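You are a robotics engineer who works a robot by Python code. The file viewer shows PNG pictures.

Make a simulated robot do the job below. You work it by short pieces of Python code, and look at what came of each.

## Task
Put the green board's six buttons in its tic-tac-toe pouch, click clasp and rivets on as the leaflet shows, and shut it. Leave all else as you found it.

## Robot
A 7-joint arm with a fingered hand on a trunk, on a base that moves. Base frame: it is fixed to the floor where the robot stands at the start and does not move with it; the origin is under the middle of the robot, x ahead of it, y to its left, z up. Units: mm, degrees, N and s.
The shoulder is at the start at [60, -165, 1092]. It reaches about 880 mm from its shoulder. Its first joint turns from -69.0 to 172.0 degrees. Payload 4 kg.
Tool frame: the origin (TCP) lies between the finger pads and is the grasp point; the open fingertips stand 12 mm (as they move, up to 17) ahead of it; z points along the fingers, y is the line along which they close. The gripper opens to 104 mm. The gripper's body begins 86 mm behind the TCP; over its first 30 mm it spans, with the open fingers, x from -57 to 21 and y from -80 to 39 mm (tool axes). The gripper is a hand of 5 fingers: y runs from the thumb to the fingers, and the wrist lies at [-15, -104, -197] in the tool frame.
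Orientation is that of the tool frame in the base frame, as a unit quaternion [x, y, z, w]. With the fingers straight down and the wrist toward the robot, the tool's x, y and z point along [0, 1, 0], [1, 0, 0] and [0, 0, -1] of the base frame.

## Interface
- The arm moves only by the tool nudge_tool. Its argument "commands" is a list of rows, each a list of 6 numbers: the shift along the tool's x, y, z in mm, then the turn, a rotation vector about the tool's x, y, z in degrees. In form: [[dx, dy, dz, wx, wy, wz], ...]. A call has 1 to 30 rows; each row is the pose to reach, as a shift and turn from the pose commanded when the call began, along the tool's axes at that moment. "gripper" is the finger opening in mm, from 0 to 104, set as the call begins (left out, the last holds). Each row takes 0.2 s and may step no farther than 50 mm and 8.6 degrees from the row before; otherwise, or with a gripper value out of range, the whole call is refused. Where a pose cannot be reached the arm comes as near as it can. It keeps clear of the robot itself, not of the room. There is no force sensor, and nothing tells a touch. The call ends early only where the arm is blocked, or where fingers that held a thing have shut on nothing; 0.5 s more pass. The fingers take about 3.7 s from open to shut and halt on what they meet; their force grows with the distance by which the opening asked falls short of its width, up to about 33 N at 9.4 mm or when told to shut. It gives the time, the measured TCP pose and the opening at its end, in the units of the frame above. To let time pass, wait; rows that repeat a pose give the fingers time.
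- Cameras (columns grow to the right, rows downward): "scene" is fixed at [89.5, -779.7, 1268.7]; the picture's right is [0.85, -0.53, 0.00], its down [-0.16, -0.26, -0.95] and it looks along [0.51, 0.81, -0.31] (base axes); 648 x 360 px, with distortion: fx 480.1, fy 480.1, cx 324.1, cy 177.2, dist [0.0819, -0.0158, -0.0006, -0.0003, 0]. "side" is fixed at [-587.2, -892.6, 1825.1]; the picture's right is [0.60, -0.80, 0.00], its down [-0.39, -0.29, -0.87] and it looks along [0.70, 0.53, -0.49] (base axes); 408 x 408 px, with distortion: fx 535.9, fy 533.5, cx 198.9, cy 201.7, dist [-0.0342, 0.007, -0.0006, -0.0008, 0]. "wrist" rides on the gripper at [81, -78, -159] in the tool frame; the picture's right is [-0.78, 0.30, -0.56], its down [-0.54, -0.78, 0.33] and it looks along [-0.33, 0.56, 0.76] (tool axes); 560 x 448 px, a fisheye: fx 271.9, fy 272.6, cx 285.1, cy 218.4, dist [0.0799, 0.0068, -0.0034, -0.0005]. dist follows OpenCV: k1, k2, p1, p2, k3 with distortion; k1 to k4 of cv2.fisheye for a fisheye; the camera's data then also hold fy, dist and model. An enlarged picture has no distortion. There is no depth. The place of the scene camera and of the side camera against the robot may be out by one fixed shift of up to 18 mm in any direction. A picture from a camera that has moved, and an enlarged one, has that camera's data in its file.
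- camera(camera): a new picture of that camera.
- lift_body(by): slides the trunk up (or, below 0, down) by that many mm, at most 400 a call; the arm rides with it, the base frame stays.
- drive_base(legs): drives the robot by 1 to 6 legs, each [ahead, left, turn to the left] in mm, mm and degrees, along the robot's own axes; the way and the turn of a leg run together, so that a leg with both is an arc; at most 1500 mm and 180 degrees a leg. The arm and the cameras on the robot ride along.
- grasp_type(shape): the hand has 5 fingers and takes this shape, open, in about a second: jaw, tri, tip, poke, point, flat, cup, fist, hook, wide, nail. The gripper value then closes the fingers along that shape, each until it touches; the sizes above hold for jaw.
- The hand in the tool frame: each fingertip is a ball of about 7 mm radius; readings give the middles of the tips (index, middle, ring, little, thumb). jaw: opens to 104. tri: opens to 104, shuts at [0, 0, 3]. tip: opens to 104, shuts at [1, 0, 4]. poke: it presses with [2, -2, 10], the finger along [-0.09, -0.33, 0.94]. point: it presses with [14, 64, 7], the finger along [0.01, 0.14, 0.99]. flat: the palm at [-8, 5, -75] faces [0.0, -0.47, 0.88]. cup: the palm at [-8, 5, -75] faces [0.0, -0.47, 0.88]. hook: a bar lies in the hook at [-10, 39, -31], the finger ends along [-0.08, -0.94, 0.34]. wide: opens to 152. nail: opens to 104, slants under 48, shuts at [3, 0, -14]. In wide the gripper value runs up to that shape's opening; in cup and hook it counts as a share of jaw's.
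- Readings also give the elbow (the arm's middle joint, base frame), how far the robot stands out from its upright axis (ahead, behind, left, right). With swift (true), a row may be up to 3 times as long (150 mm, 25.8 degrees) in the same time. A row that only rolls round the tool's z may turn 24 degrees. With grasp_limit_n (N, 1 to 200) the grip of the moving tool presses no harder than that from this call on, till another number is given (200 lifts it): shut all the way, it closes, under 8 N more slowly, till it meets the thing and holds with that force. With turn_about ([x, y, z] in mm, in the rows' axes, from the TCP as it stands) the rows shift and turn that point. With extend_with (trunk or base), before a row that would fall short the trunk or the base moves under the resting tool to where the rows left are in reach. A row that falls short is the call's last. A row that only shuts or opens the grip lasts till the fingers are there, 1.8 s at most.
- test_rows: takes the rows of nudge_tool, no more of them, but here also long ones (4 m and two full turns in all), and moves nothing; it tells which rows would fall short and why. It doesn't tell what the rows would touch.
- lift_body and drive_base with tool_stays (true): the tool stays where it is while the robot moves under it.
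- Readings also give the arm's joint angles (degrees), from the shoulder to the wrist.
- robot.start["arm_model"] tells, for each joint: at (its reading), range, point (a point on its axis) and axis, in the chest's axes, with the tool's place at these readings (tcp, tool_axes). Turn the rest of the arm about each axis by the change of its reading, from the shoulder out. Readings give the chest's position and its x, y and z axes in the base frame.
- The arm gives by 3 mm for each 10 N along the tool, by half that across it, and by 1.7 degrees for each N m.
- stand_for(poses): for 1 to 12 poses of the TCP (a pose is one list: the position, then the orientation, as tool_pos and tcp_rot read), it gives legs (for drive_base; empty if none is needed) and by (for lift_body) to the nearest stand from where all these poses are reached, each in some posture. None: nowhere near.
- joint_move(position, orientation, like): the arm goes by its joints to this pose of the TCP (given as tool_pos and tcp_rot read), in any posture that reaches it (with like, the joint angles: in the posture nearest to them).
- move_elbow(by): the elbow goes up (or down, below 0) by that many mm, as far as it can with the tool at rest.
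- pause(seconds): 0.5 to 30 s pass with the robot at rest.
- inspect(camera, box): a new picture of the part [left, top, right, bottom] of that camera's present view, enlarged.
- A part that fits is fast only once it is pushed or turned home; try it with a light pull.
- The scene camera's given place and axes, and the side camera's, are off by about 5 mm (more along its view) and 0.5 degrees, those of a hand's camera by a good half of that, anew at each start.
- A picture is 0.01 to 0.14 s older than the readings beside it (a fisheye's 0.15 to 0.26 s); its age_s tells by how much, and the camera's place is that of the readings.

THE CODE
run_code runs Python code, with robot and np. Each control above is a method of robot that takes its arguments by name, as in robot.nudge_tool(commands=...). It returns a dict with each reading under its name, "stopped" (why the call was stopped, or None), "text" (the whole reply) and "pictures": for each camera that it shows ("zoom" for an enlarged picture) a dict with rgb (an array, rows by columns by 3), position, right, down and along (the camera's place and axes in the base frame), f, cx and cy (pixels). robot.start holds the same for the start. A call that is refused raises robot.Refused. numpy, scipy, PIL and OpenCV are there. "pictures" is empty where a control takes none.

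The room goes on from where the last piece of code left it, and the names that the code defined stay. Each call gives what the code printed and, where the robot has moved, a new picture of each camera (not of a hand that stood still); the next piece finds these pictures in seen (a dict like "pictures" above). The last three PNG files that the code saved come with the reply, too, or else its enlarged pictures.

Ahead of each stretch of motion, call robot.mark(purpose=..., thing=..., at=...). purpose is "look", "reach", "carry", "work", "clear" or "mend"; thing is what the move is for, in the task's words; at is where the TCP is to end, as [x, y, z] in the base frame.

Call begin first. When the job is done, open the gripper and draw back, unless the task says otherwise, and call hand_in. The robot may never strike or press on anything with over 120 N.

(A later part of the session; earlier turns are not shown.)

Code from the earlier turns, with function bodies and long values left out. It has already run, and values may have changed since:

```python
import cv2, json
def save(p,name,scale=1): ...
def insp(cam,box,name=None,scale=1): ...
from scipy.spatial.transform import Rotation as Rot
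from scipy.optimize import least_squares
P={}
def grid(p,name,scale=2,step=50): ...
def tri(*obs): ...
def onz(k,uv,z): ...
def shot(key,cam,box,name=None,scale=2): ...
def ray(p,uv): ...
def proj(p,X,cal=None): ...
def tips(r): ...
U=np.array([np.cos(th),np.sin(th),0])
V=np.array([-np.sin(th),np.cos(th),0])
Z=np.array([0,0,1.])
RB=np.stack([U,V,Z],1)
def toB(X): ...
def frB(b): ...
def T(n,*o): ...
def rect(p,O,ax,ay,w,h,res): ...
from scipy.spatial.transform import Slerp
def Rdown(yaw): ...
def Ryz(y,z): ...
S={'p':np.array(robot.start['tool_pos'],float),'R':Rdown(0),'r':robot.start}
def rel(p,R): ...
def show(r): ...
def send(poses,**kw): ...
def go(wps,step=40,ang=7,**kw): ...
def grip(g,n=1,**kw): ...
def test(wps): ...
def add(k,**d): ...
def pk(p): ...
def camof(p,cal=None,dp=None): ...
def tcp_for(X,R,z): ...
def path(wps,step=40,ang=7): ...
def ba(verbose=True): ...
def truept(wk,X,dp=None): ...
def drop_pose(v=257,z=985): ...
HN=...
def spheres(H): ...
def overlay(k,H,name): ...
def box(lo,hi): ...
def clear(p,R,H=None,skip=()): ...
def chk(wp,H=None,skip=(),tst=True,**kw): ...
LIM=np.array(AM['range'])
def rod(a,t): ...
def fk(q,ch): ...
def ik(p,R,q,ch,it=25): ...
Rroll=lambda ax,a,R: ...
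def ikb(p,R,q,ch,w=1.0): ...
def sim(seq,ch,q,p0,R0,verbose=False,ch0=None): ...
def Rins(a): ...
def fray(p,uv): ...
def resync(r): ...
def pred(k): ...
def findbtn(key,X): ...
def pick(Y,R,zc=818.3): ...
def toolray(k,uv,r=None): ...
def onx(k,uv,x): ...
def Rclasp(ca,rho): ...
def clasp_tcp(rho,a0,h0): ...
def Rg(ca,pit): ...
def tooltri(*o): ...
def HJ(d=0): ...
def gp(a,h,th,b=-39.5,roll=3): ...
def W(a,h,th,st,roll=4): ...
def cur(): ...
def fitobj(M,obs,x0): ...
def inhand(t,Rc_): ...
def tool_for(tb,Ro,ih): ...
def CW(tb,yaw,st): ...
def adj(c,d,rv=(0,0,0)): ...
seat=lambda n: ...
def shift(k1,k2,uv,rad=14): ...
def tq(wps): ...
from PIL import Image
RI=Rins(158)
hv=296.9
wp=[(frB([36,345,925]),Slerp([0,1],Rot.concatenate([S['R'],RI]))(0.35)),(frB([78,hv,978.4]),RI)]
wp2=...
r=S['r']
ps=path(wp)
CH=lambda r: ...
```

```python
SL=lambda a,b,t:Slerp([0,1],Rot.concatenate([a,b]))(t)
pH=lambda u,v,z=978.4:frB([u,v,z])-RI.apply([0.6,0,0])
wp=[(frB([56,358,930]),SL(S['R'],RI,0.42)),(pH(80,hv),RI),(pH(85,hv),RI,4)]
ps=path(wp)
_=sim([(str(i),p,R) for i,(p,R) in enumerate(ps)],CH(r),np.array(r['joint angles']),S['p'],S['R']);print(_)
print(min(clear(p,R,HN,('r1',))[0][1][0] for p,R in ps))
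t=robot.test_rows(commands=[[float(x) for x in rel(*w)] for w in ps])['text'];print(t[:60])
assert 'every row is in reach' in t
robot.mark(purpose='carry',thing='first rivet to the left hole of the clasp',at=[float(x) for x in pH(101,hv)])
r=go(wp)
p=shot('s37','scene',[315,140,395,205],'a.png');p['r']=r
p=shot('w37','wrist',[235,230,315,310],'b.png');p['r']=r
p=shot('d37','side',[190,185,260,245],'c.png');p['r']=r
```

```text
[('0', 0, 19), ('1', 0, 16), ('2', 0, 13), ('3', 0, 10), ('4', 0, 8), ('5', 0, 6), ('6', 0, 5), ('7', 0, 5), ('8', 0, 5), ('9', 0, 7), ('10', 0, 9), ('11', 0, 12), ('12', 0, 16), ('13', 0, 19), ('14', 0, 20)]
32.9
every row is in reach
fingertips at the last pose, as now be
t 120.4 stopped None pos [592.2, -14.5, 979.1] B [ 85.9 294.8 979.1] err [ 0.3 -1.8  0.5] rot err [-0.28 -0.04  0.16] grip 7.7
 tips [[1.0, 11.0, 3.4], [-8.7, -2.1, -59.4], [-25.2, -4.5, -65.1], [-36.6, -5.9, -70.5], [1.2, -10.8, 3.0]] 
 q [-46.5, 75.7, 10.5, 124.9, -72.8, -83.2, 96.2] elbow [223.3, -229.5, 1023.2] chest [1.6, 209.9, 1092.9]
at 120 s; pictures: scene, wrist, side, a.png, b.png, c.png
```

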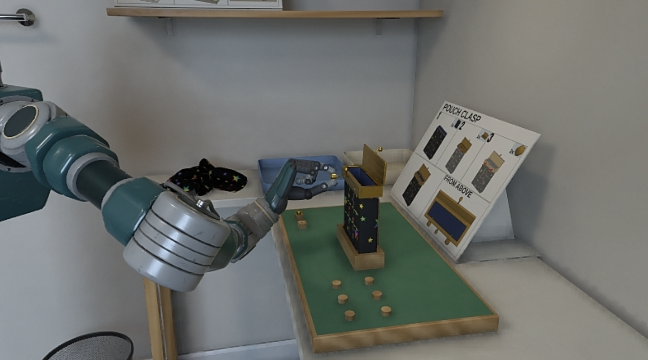

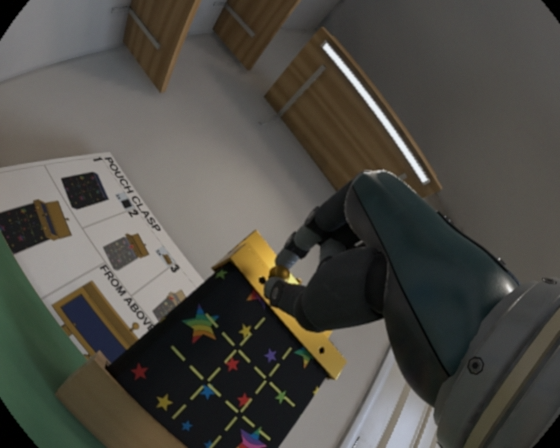

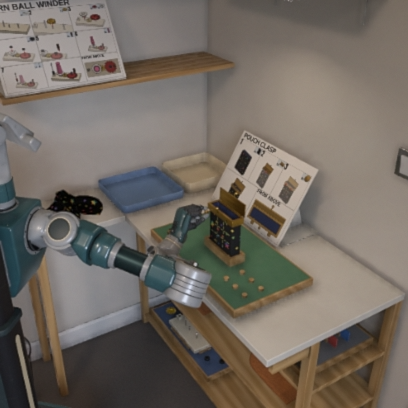

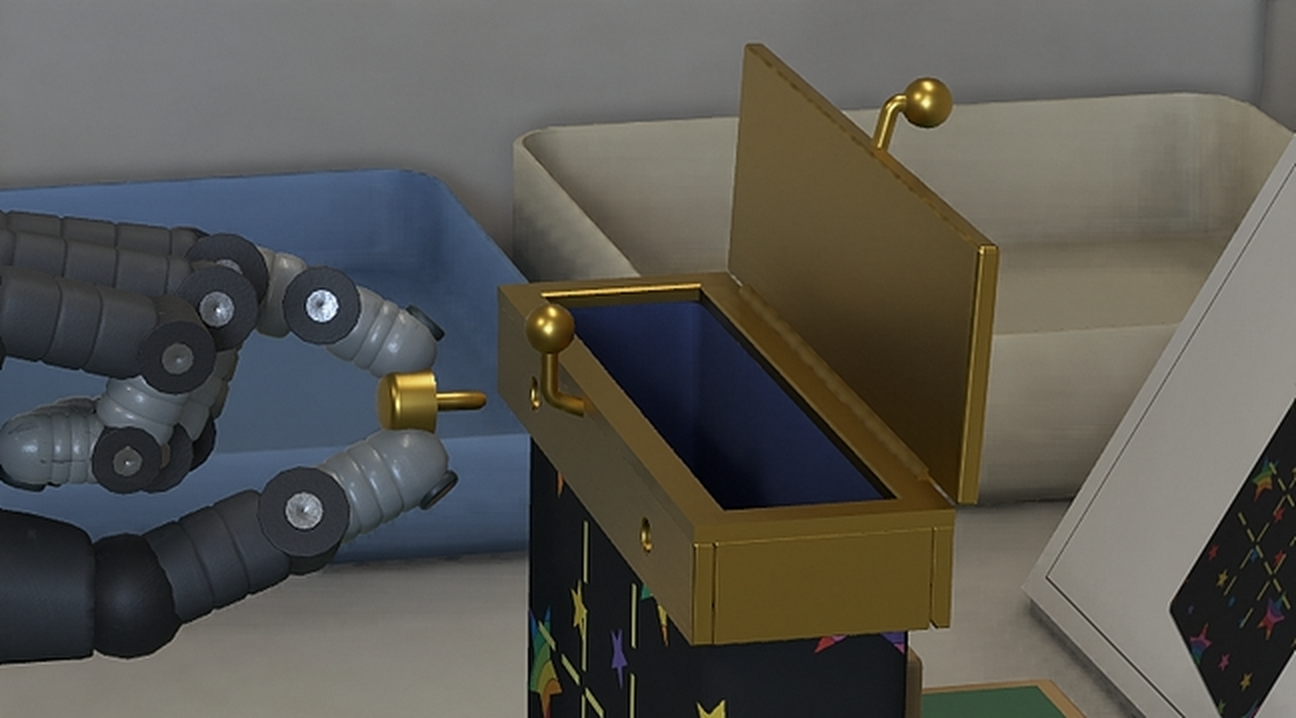

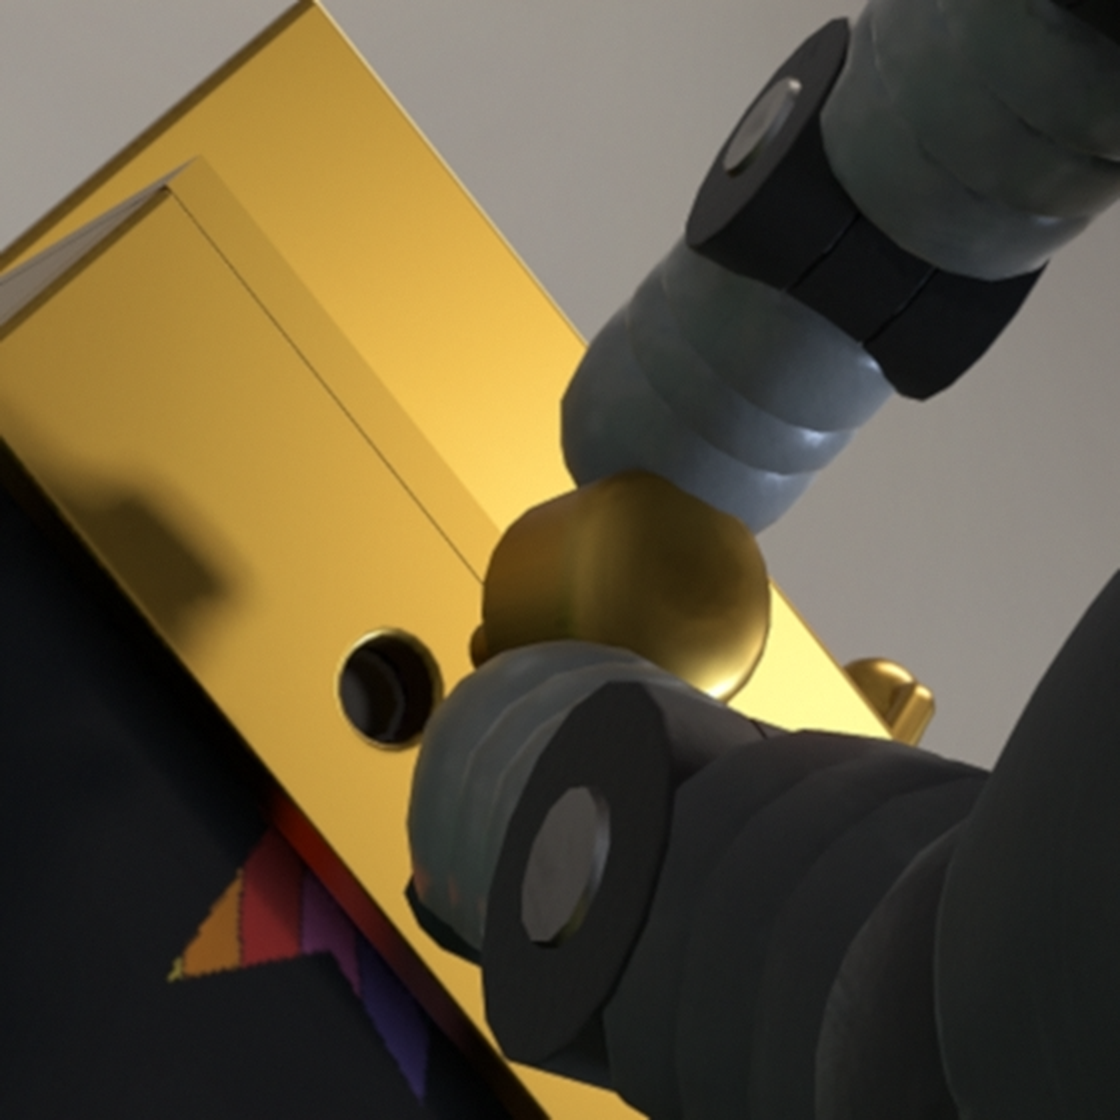

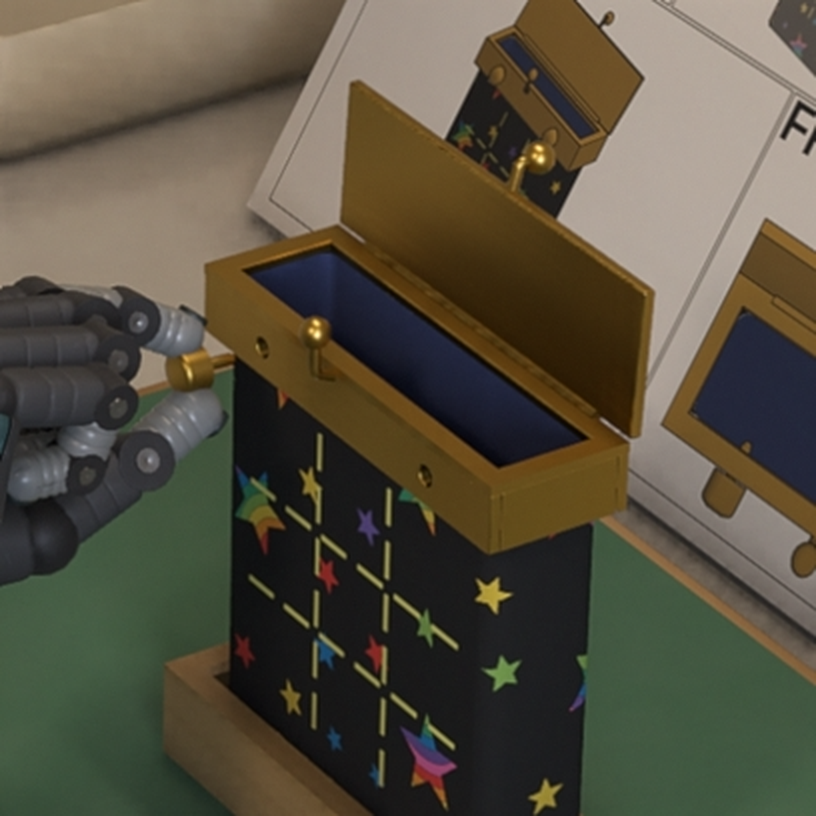

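```python
def crop(k,c,h,up,name=None,marks=(),lines=(),gain=1.0):
    p=P[k];s=p['scale']
    # output px o <-> scaled px c-h+o/up
    n=int(2*h*up);g=(np.arange(n)/up-h)
    mx,my=np.meshgrid(((c[0]+g+0.5)/s-0.5).astype(np.float32),((c[1]+g+0.5)/s-0.5).astype(np.float32))
    im=cv2.remap(np.ascontiguousarray(p['rgb']),mx,my,cv2.INTER_CUBIC);im=np.clip(im*gain,0,255).astype(np.uint8)
    f=lambda q:((np.array(q)-np.array(c)+h)*up)
    for x in range(int((c[0]-h)//20+1)*20,int(c[0]+h),20):
        o=int((x-c[0]+h)*up);cv2.line(im,(o,0),(o,10),(255,255,255),1);cv2.putText(im,str(x),(o+2,22),0,0.4,(255,255,255),1)
    for y in range(int((c[1]-h)//20+1)*20,int(c[1]+h),20):
        o=int((y-c[1]+h)*up);cv2.line(im,(0,o),(10,o),(255,255,255),1);cv2.putText(im,str(y),(12,o+4),0,0.4,(255,255,255),1)
    for m in marks: cv2.drawMarker(im,tuple(int(round(v)) for v in f(m)),(255,0,0),cv2.MARKER_CROSS,10,1)
    for L in lines: cv2.polylines(im,[np.round(f(L)*16).astype(np.int32)],False,(0,255,255),1,cv2.LINE_AA,4)
    if name: Image.fromarray(im).save(name)
    return im
_=crop('s37',(465,400),100,5,'a.png',gain=1.2)
_=crop('d37',(220,360),62,8,'b.png',gain=1.5)
print(T('hole',('s37',(535,393)),('w37',(389,689)),('d37',(263,347))))
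print(T('tip',('s37',(486,400)),('w37',(490,648))))
```

```text
hole [617.7 -22.3 978.7] [112.5 296.7 978.7] [0.1, 0.2, 0.3]
[617.7 -22.3 978.7]
tip [608.5 -19.  979. ] [102.8 296.4 979. ] [0.9, 0.9]
[608.5 -19.  979. ]
at 120 s; pictures: a.png, b.png
```

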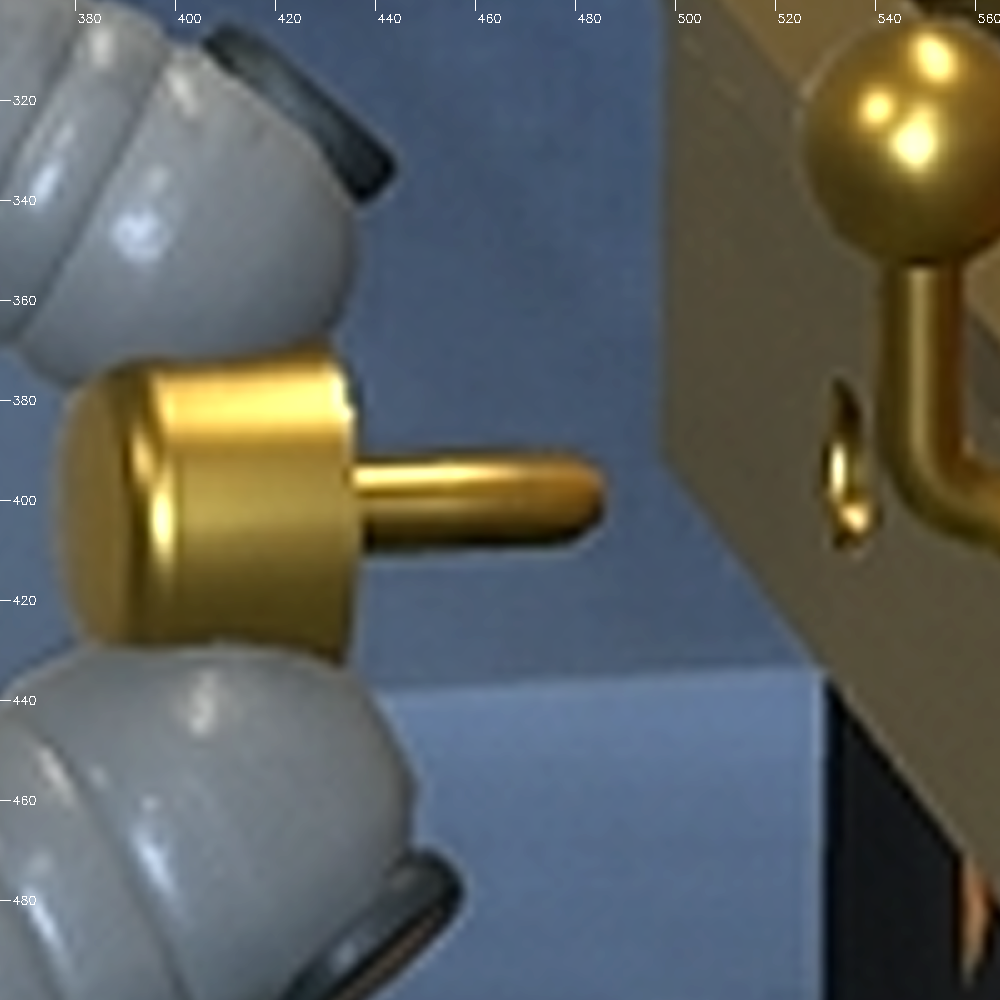

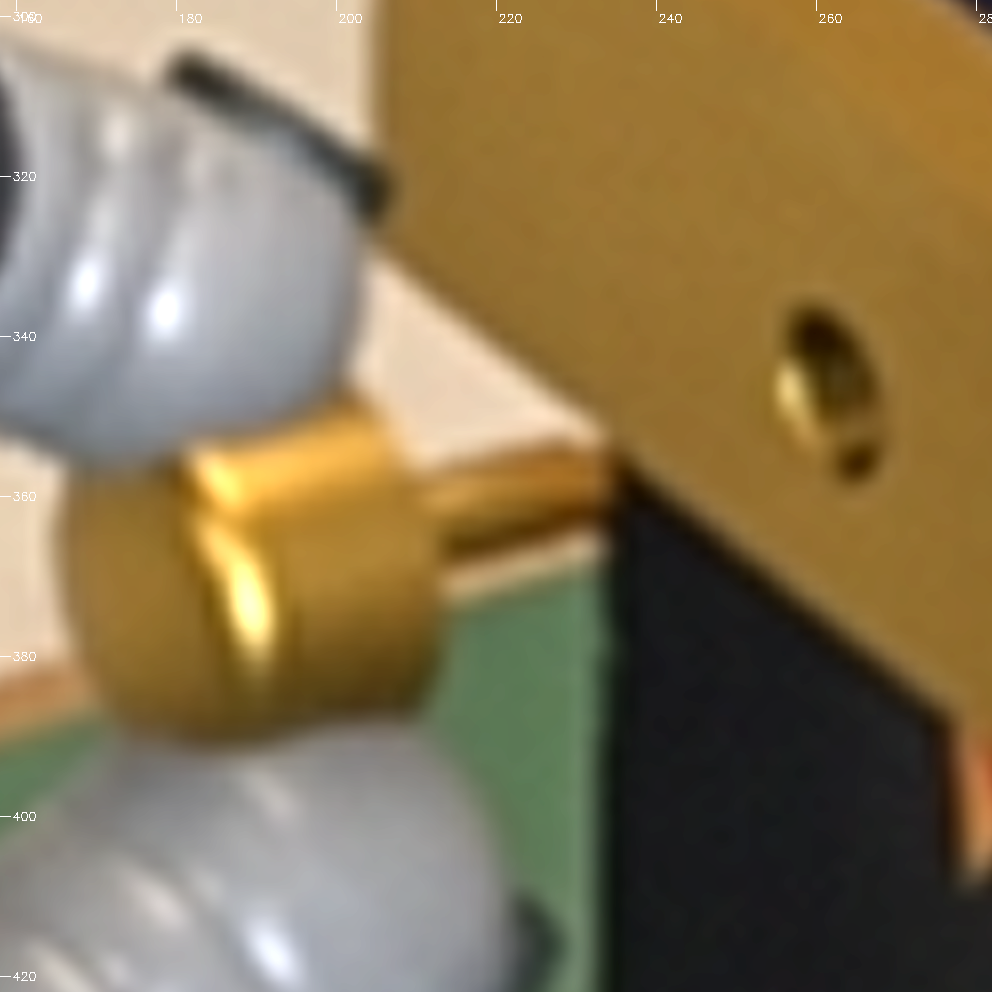

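```python
from scipy.spatial import ConvexHull
def rivpts(c,a):
    # c: centre of head underside, a: axis towards the tip
    a=a/np.linalg.norm(a);e1=np.cross(a,Z+0.01*U);e1/=np.linalg.norm(e1);e2=np.cross(a,e1)
    th=np.linspace(0,2*np.pi,48,endpoint=False);ring=lambda h,r:c+a*h+r*(np.outer(np.cos(th),e1)+np.outer(np.sin(th),e2))
    head=np.vstack([ring(0,6.2),ring(-0.4,6.5),ring(-7.6,6.5),ring(-8.4,6.25),ring(-8.9,5.6),ring(-9.2,3),ring(-9.3,0.1)])
    sh=np.vstack([ring(0,1.95)]+[ring(9.8+1.95*np.sin(t),1.95*np.cos(t)) for t in np.linspace(0,1.5,6)])
    return head,sh
def hull(k,X):
    q=proj(k,X);h=ConvexHull(q);return q[np.r_[h.vertices,h.vertices[0]]],h.equations
def fitriv(obs,x0,w=0.05):
    def pose(x): return frB(x[:3]),U+V*np.radians(x[3])+Z*np.radians(x[4])
    def f(x):
        c,a=pose(x);parts=rivpts(c,a);o=[]
        for k,(hp,sp) in obs.items():
            sc=np.linalg.norm(proj(k,c+np.array(P[k]['right']))-proj(k,c))
            for X,pts in zip(parts,(hp,sp)):
                if len(pts):
                    E=hull(k,X)[1];o+=list((np.array(pts,float)@E[:,:2].T+E[:,2]).max(1)/sc)
        return np.r_[o,w*x[3],w*x[4]]
    s=least_squares(f,x0,diff_step=None,x_scale=1,loss='soft_l1',f_scale=0.3);print('rivet',s.x.round(2),'res',s.fun.round(1))
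    return pose(s.x)
_=crop('w37',(560,620),250,2,'a.png',gain=1.6)
```

```text
at 120 s; pictures: a.png
```

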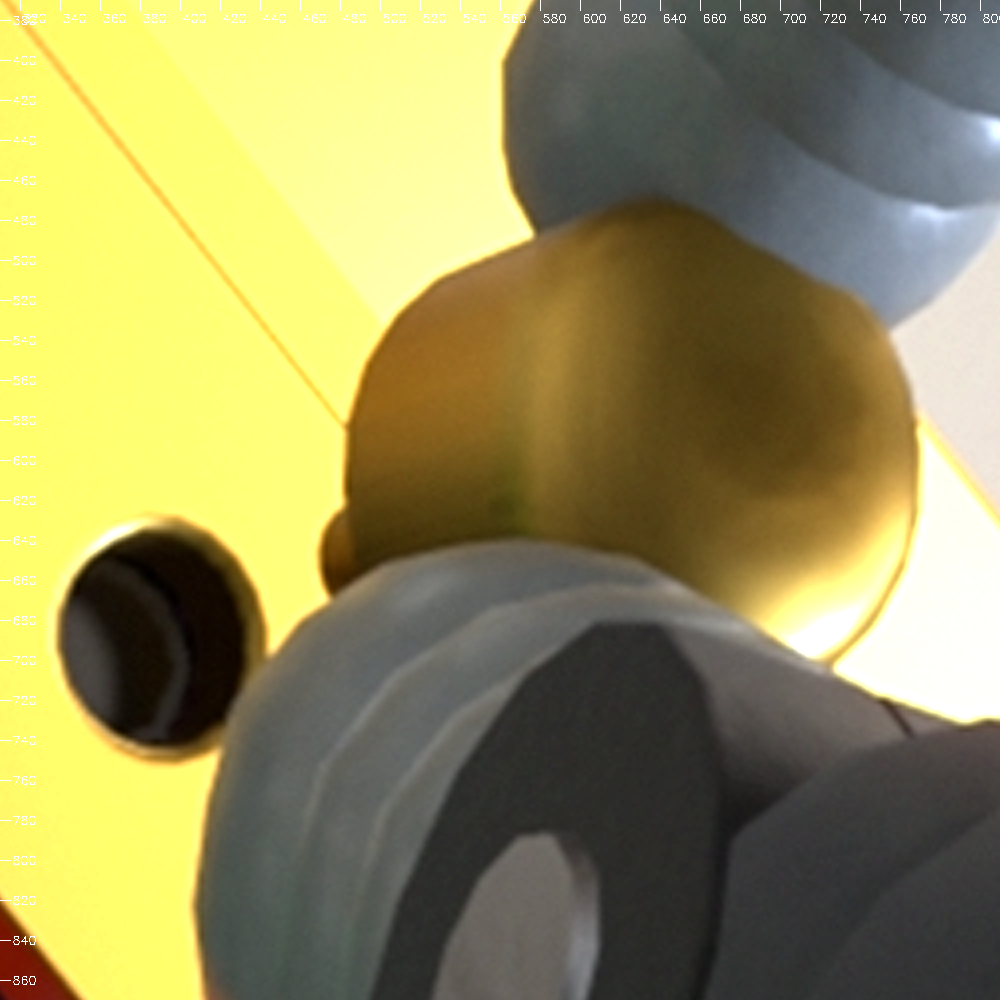

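```python
cv=lambda c,h,up,pts:[(c[0]-h+x/up,c[1]-h+y/up) for x,y in pts]
obs={'s37':(cv((465,400),100,5,[(54,500),(65,410),(70,610),(140,358),(310,343),(360,570),(353,400)]),cv((465,400),100,5,[(380,457),(380,553),(540,450),(540,545),(607,497),(585,462),(585,531)])),
 'd37':(cv((220,360),62,8,[(55,550),(80,680),(230,746),(445,620),(385,425)]),cv((220,360),62,8,[(450,562),(570,532),(440,470),(560,441)])),
 'w37':(cv((560,620),250,2,[(345,470),(370,355),(440,278),(520,243),(645,198),(916,430),(905,565),(845,655),(880,315)]),cv((560,620),250,2,[(320,555),(328,590),(335,517)]))}
c,a=fitriv(obs,[93,296,979,0,0])
H=tri(('s37',(534.5,392.5)),('w37',(388.5,688.5)),('d37',(262,347.3)))[0]
print('hole',toB(H),'tip',toB(c+a*11.75),'axis',a@RB)
print('tool',Rot.from_quat(r['tcp_rot']).inv().apply(c-np.array(r['tool_pos'])))
ims=[]
for k,cc,h,up in [('s37',(465,400),100,3),('d37',(220,360),60,5),('w37',(560,620),250,1.2)]:
    L=[hull(k,X)[0] for X in rivpts(c,a)]+[proj(k,[H,H-U*30])]
    ims.append(crop(k,cc,h,up,lines=L,marks=[proj(k,H),proj(k,c+a*9.8)],gain=1.3))
Image.fromarray(np.hstack(ims)).save('a.png')
```

```text
rivet [ 92.58 296.34 978.98  -3.29  -2.68] res [ 0.1 -0.1 -0.2 -1.4 -0.8  0.4  0.2 -0.5  0.1 -0.2 -0.2 -1.3 -0.7 -0.7 -0.4 -0.1 -0.4  0.3 -0.3 -0.3 -0.4 -0.4 -0.4 -0.3  0.1  0.4  0.3  0.2  0.1
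  0.  -0.1  0.4 -0.1 -0.9  0.6 -0.2 -0.1]
hole [112.4 296.7 978.7] tip [104.3 295.7 978.4] axis [ 1.         -0.05742391 -0.04683007]
tool [1.49960414 0.46363724 6.64875764]
at 120 s; pictures: a.png
```

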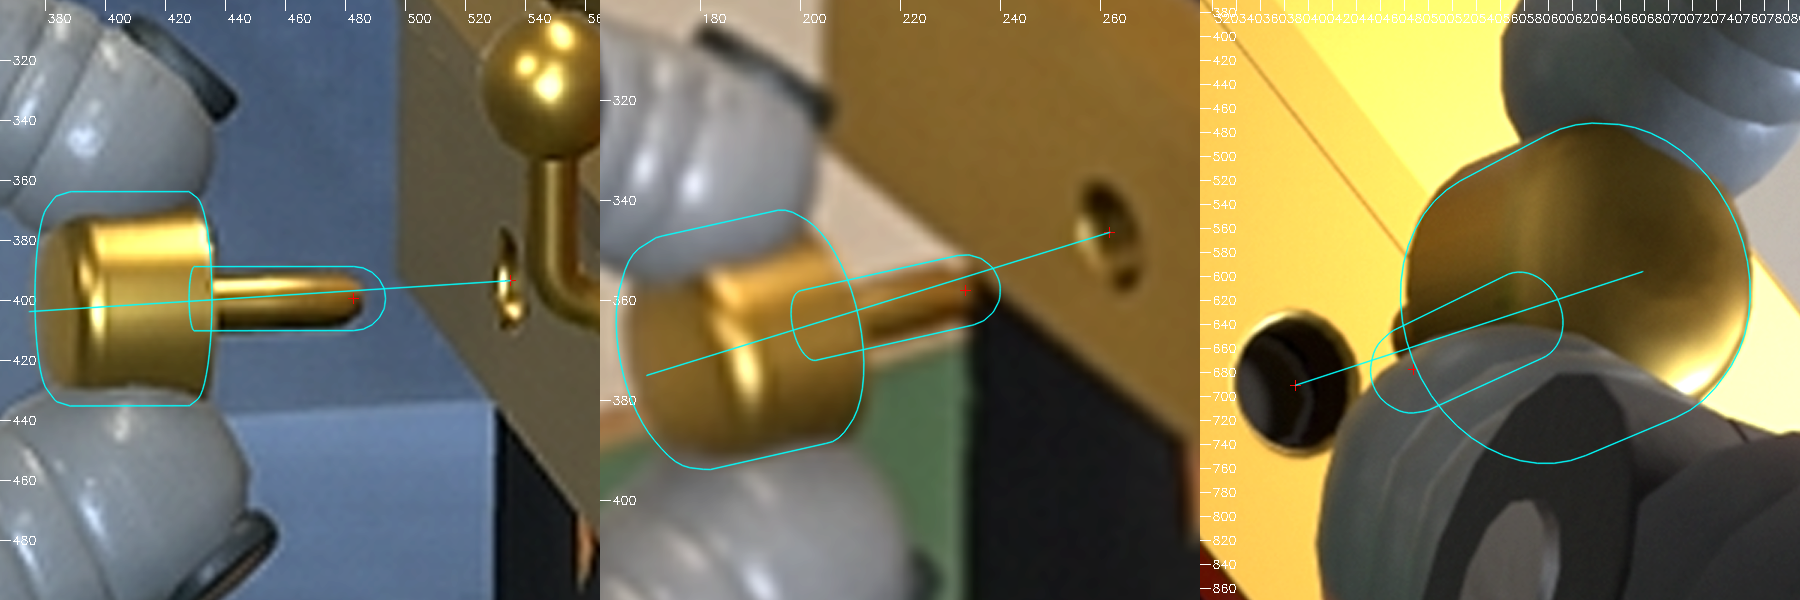

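```python
DIM=np.array([6.2,9.0,1.75,10.4])
def rivpts(c,a,D=None):
    hr,hl,sr,sl=DIM if D is None else D
    a=a/np.linalg.norm(a);e1=np.cross(a,Z+0.01*U);e1/=np.linalg.norm(e1);e2=np.cross(a,e1)
    th=np.linspace(0,2*np.pi,48,endpoint=False);ring=lambda h,r:c+a*h+r*(np.outer(np.cos(th),e1)+np.outer(np.sin(th),e2))
    head=np.vstack([ring(0,hr-.3),ring(-0.4,hr),ring(-hl+1.4,hr),ring(-hl+.7,hr-.25),ring(-hl+.25,hr-.9),ring(-hl+.05,3),ring(-hl,0.1)])
    sh=np.vstack([ring(0,sr)]+[ring(sl-sr+sr*np.sin(t),sr*np.cos(t)) for t in np.linspace(0,1.5,6)])
    return head,sh
def fitriv(obs,x0,off,w=0.05,free=False):
    def pose(x): return frB(x[:3]),U+V*np.radians(x[3])+Z*np.radians(x[4])
    def f(x):
        c,a=pose(x);parts=rivpts(c,a,x[5:] if free else None);o=[]
        for k,(hp,sp) in obs.items():
            sc=np.linalg.norm(proj(k,c+np.array(P[k]['right']))-proj(k,c))
            for X,pts in zip(parts,(hp,sp)):
                if len(pts):
                    E=hull(k,X)[1];o+=list(((np.array(pts,float)-off[k])@E[:,:2].T+E[:,2]).max(1)/sc)
        return np.r_[o,w*x[3],w*x[4]]
    s=least_squares(f,list(x0)+(list(DIM) if free else []),loss='soft_l1',f_scale=0.3);print('rivet',s.x.round(2),'res',s.fun.round(1))
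    if free: DIM[:]=s.x[5:]
    return pose(s.x)
ho={'s37':(534.5,392.5),'w37':(388.5,688.5),'d37':(262,347.3)}
off={k:np.array(v)-proj(k,H) for k,v in ho.items()};print(off)
c,a=fitriv(obs,[93,296,979,0,0],off,free=True)
print('hole',toB(H),'tip',toB(c+a*DIM[3]),'axis',a@RB)
ims=[]
for k,cc,h,up in [('s37',(465,400),100,3),('d37',(220,360),60,5),('w37',(560,620),250,1.2)]:
    L=[hull(k,X)[0]+off[k] for X in rivpts(c,a)]+[proj(k,[H,H-U*30])+off[k]]
    ims.append(crop(k,cc,h,up,lines=L,gain=1.3))
Image.fromarray(np.hstack(ims)).save('a.png')
```

```text
{'s37': array([-0.56563461, -0.87482916]), 'w37': array([-0.50597802, -2.22529563]), 'd37': array([0.11661385, 0.93537958])}
rivet [ 92.58 296.42 979.    -1.39  -3.44   6.45   8.94   1.63  10.48] res [ 0.1 -0.2 -0.1 -1.6 -0.9  0.3  0.1 -0.4  0.6 -0.1  0.3  0.2 -0.1  0.1 -0.3 -0.  -0.6  0.1 -0.3 -0.2 -0.2  0.1  0.1 -0.2  0.1  0.3  0.3  0.2  0.2
  0.1 -0.   0.4 -0.1 -0.7  0.5 -0.1 -0.2]
hole [112.4 296.7 978.7] tip [103.1 296.2 978.4] axis [ 1.         -0.02428722 -0.06010142]
at 120 s; pictures: a.png
```

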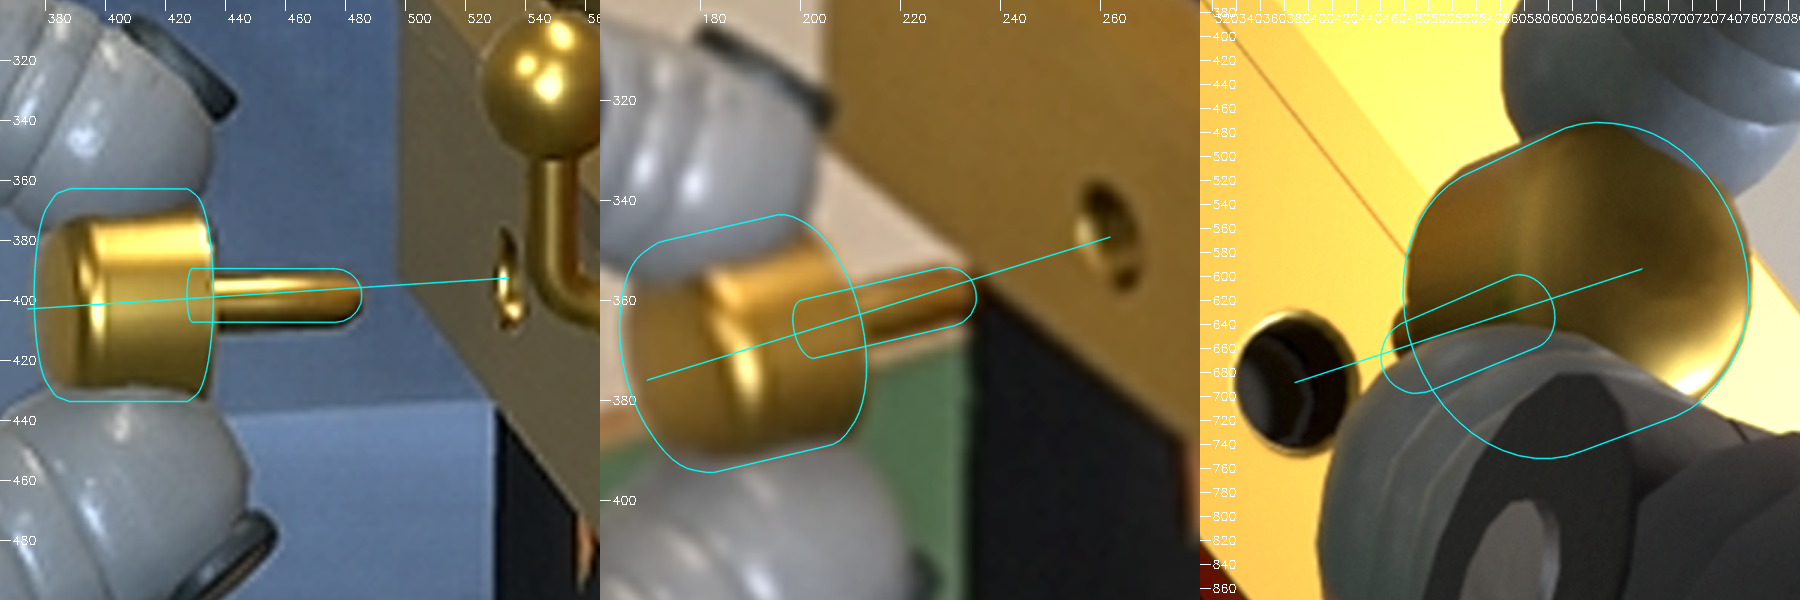

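```python
p0=S['p'].copy()
r=go([(p0+U*7+V*0.4+Z*0.4,RI,4),(p0+U*12+V*0.4+Z*0.4,RI,2.5)])
def three(n,sb=[315,140,395,205],wb=[235,230,315,310],db=[190,185,260,245]):
    for k,cam,b,f in (('s','scene',sb,'a.png'),('d','side',db,'c.png'),('w','wrist',wb,'b.png')):
        p=shot(k+str(n),cam,b,f);p['r']=S['r']
three(38)
for uv in [(646,535),(928,103),(499,288),(950,626)]: print(shift('s37','s38',uv))
```

```text
t 121.5 stopped None pos [602.3, -17.1, 978.6] B [ 96.3 296.  978.6] err [-0.9 -0.5 -0.4] rot err [-0.21  0.11  0.06] grip 7.7
 tips [[1.0, 11.0, 3.4], [-8.7, -2.1, -59.4], [-25.2, -4.5, -65.1], [-36.6, -5.9, -70.5], [1.2, -10.8, 3.0]] 
 q [-44.7, 76.4, 9.6, 123.0, -71.8, -82.3, 97.3] elbow [223.2, -225.9, 1023.2] chest [1.6, 209.8, 1092.9]
(array([0., 0.]), 0.99)
(array([0., 0.]), 1.0)
(array([0.5, 0. ]), 0.93)
(array([0., 0.]), 1.0)
at 122 s; pictures: scene, wrist, side, a.png, c.png, b.png
```

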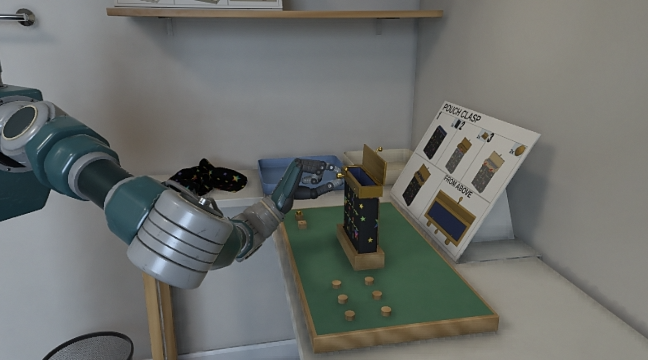

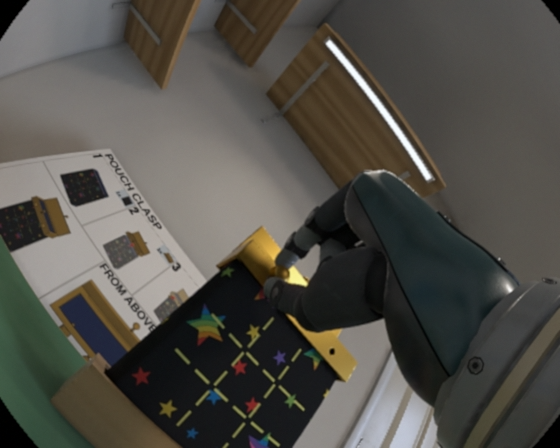

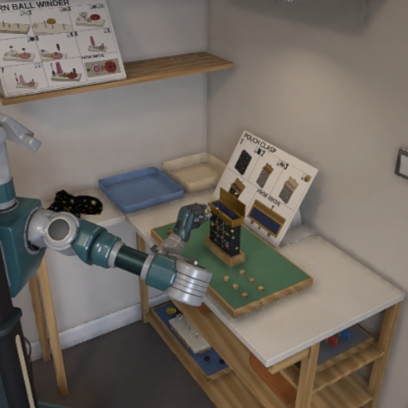

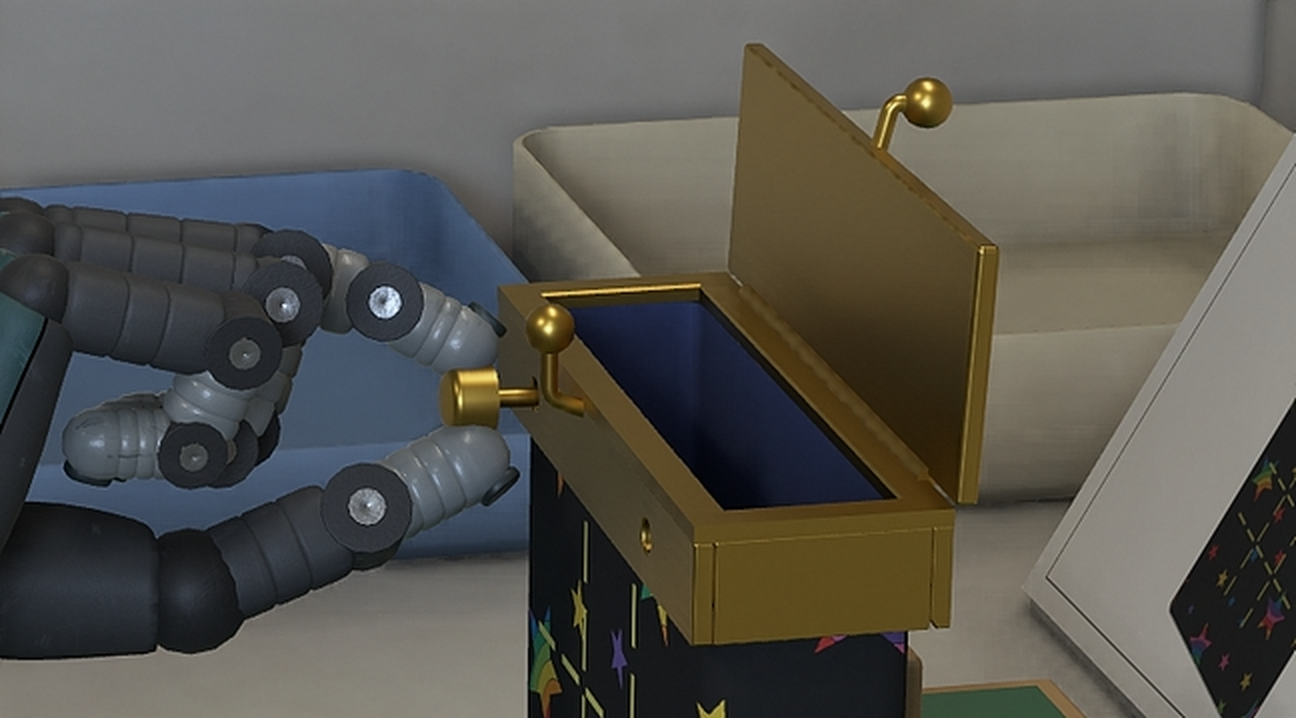

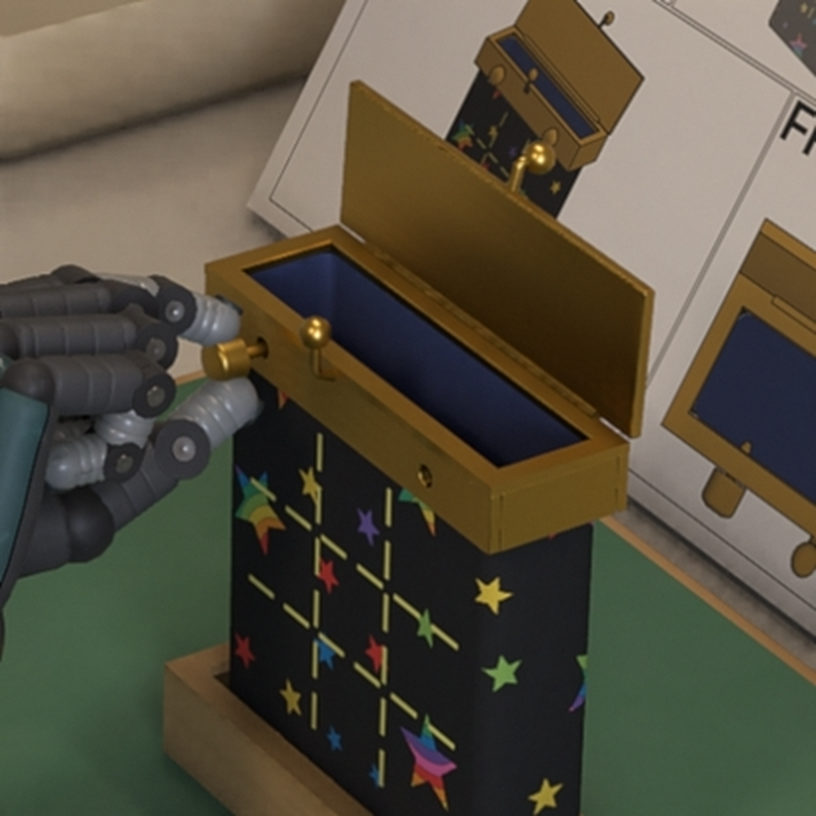

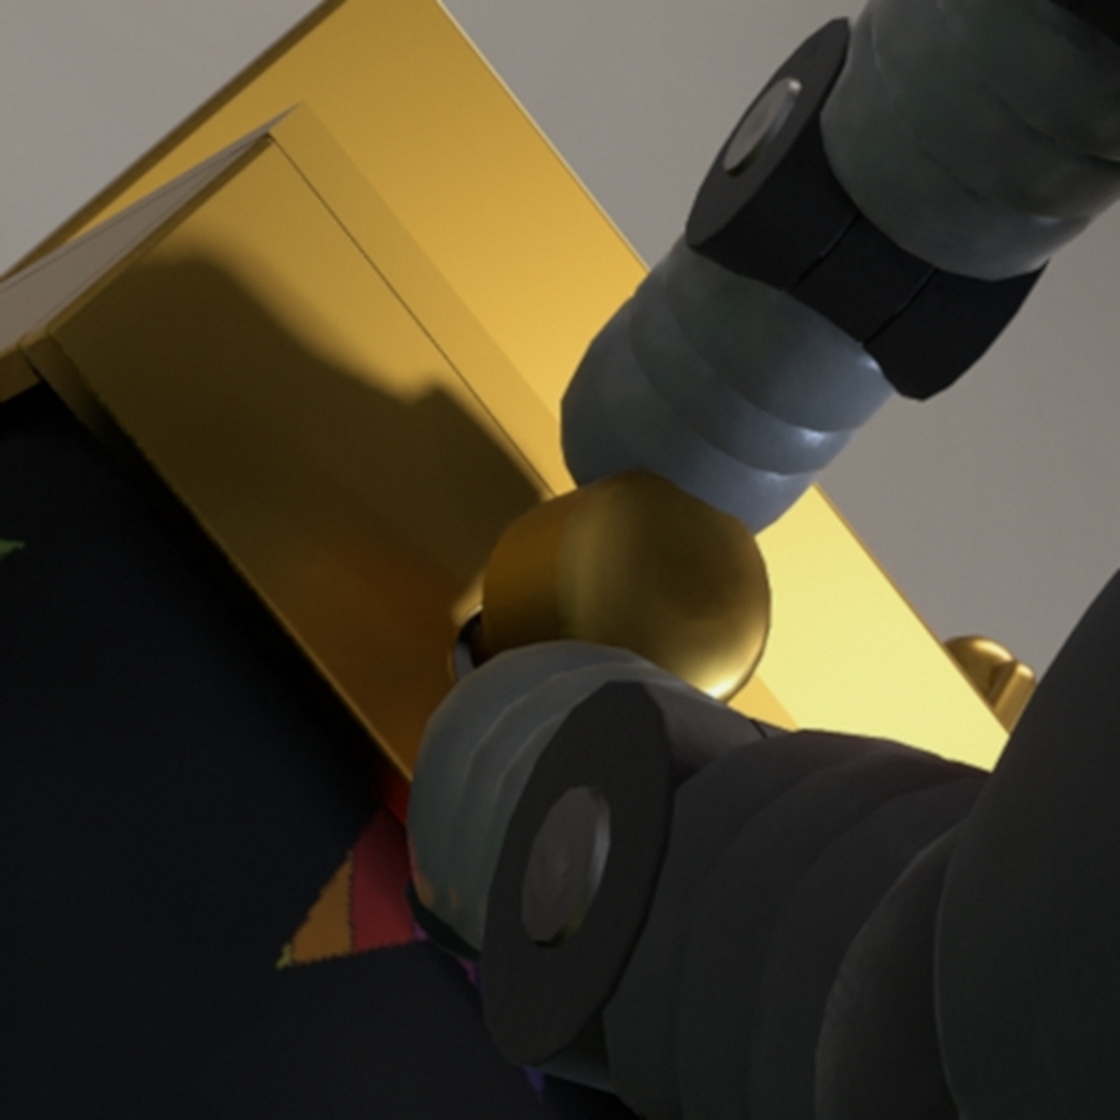

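```python
p0=S['p'].copy()
shot('s38b','scene',[325,215,405,280])
robot.mark(purpose='work',thing='click the first rivet into the clasp',at=[float(x) for x in p0+U*9.5+V*0.4+Z*0.4])
r=go([(p0+U*2+V*0.4+Z*0.4,RI,2),(p0+U*9.5+V*0.4+Z*0.4,RI,2)])
three(39)
for uv in [(646,535),(928,103),(730,275),(950,626),(915,680)]: print(shift('s37','s39',uv))
shot('s39b','scene',[325,215,405,280]);print(P['s39b']['rgb'].shape,shift('s38b','s39b',(600,560),30))
```

```text
t 122.7 stopped None pos [608.4, -18.3, 980.0] B [102.4 297.1 980. ] err [-3.8  1.4  0.6] rot err [-0.24 -0.07  0.32] grip 8.2
 tips [[1.7, 9.7, 3.1], [-8.7, -2.1, -59.4], [-25.2, -4.5, -65.1], [-36.6, -5.9, -70.5], [1.1, -11.2, 3.0]] 
 q [-43.1, 77.0, 8.6, 121.8, -71.3, -81.9, 98.1] elbow [232.5, -228.9, 1027.8] chest [1.3, 210.4, 1092.7]
(array([ 5.  , -4.25]), 0.89)
(array([10.5,  1. ]), 0.99)
(array([6.25, 0.  ]), 0.97)
(array([ 4. , -0.5]), 0.99)
(array([0., 0.]), 1.0)
(359, 648, 3) (array([0.75, 0.  ]), 0.98)
at 123 s; pictures: scene, wrist, side, a.png, c.png, b.png
```

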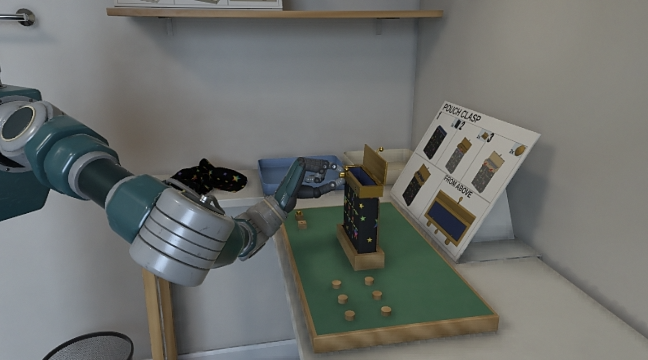

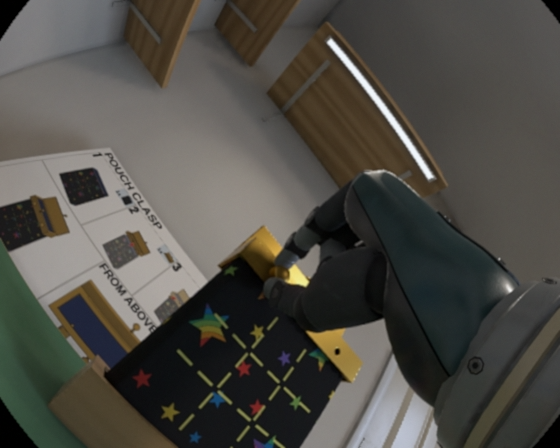

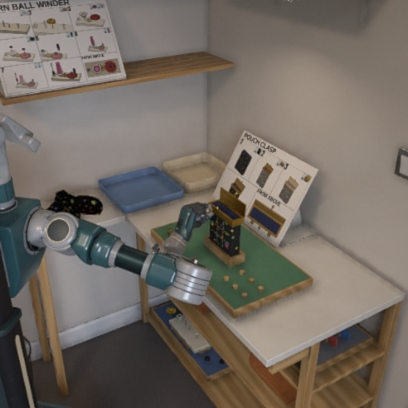

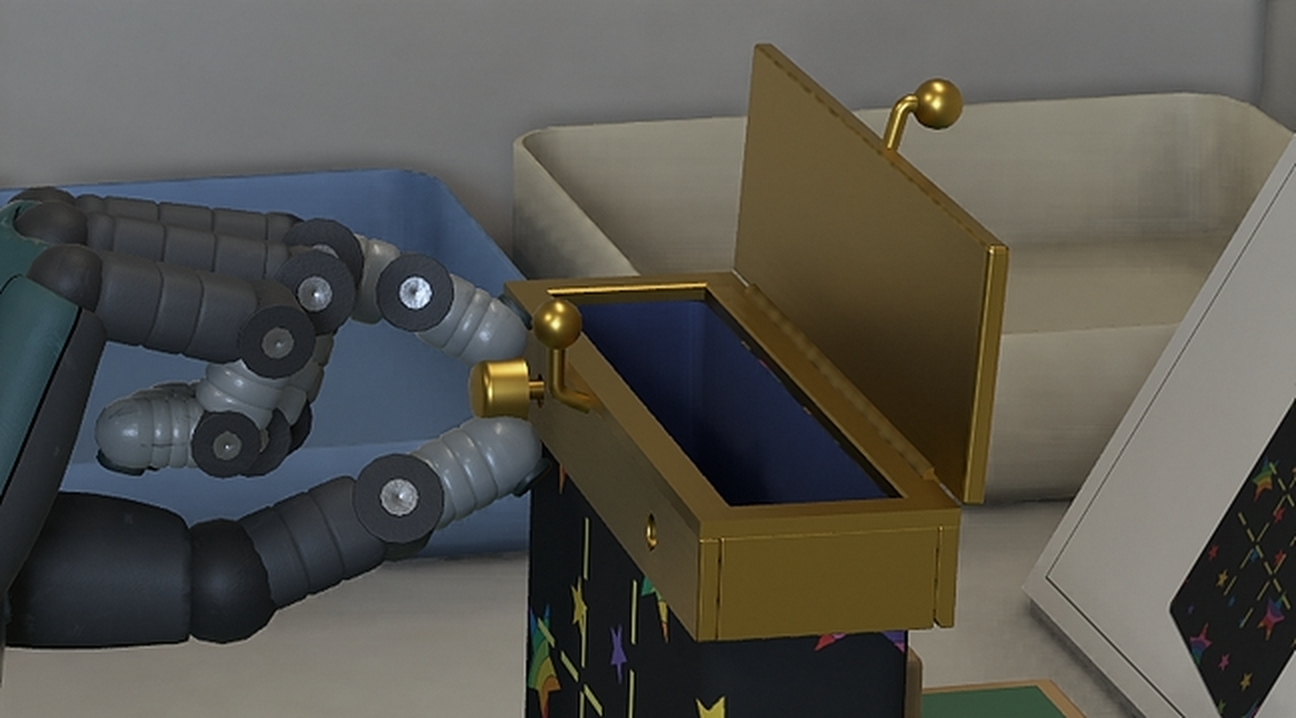

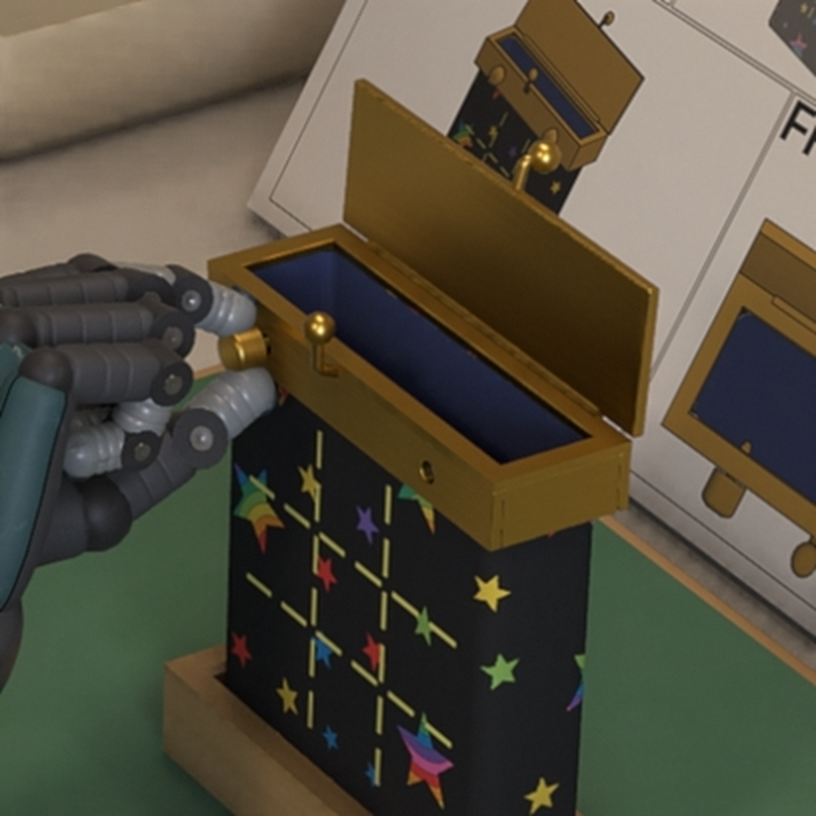

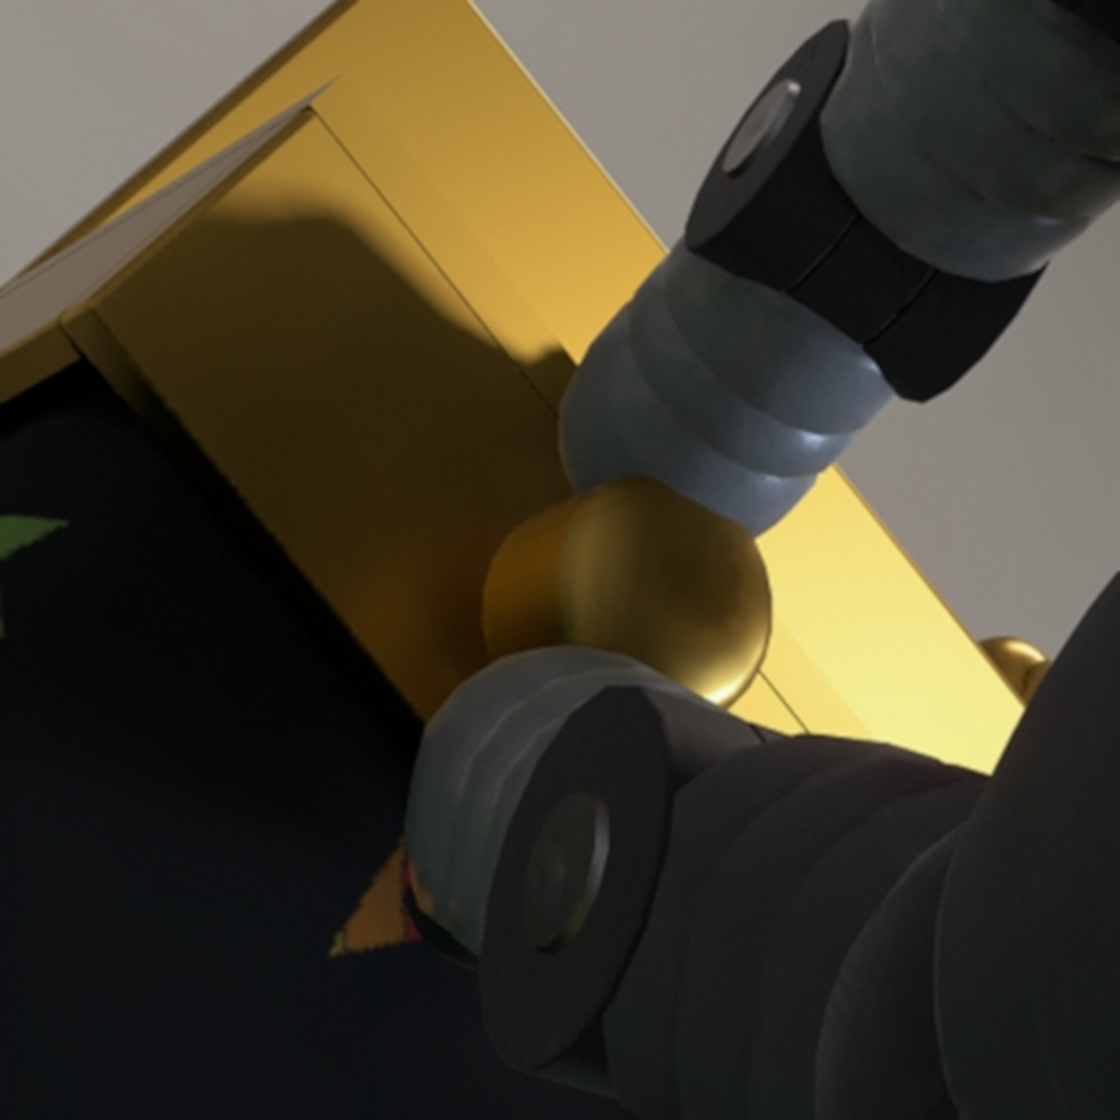

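```python
_=crop('s39',(520,390),125,4,'a.png',gain=1.6)
shot('d39b','side',[200,202,225,227],'b.png',scale=2)
shot('w39b','wrist',[255,245,300,290],'c.png',scale=2)
```

```text
at 123 s; pictures: a.png, b.png, c.png
```

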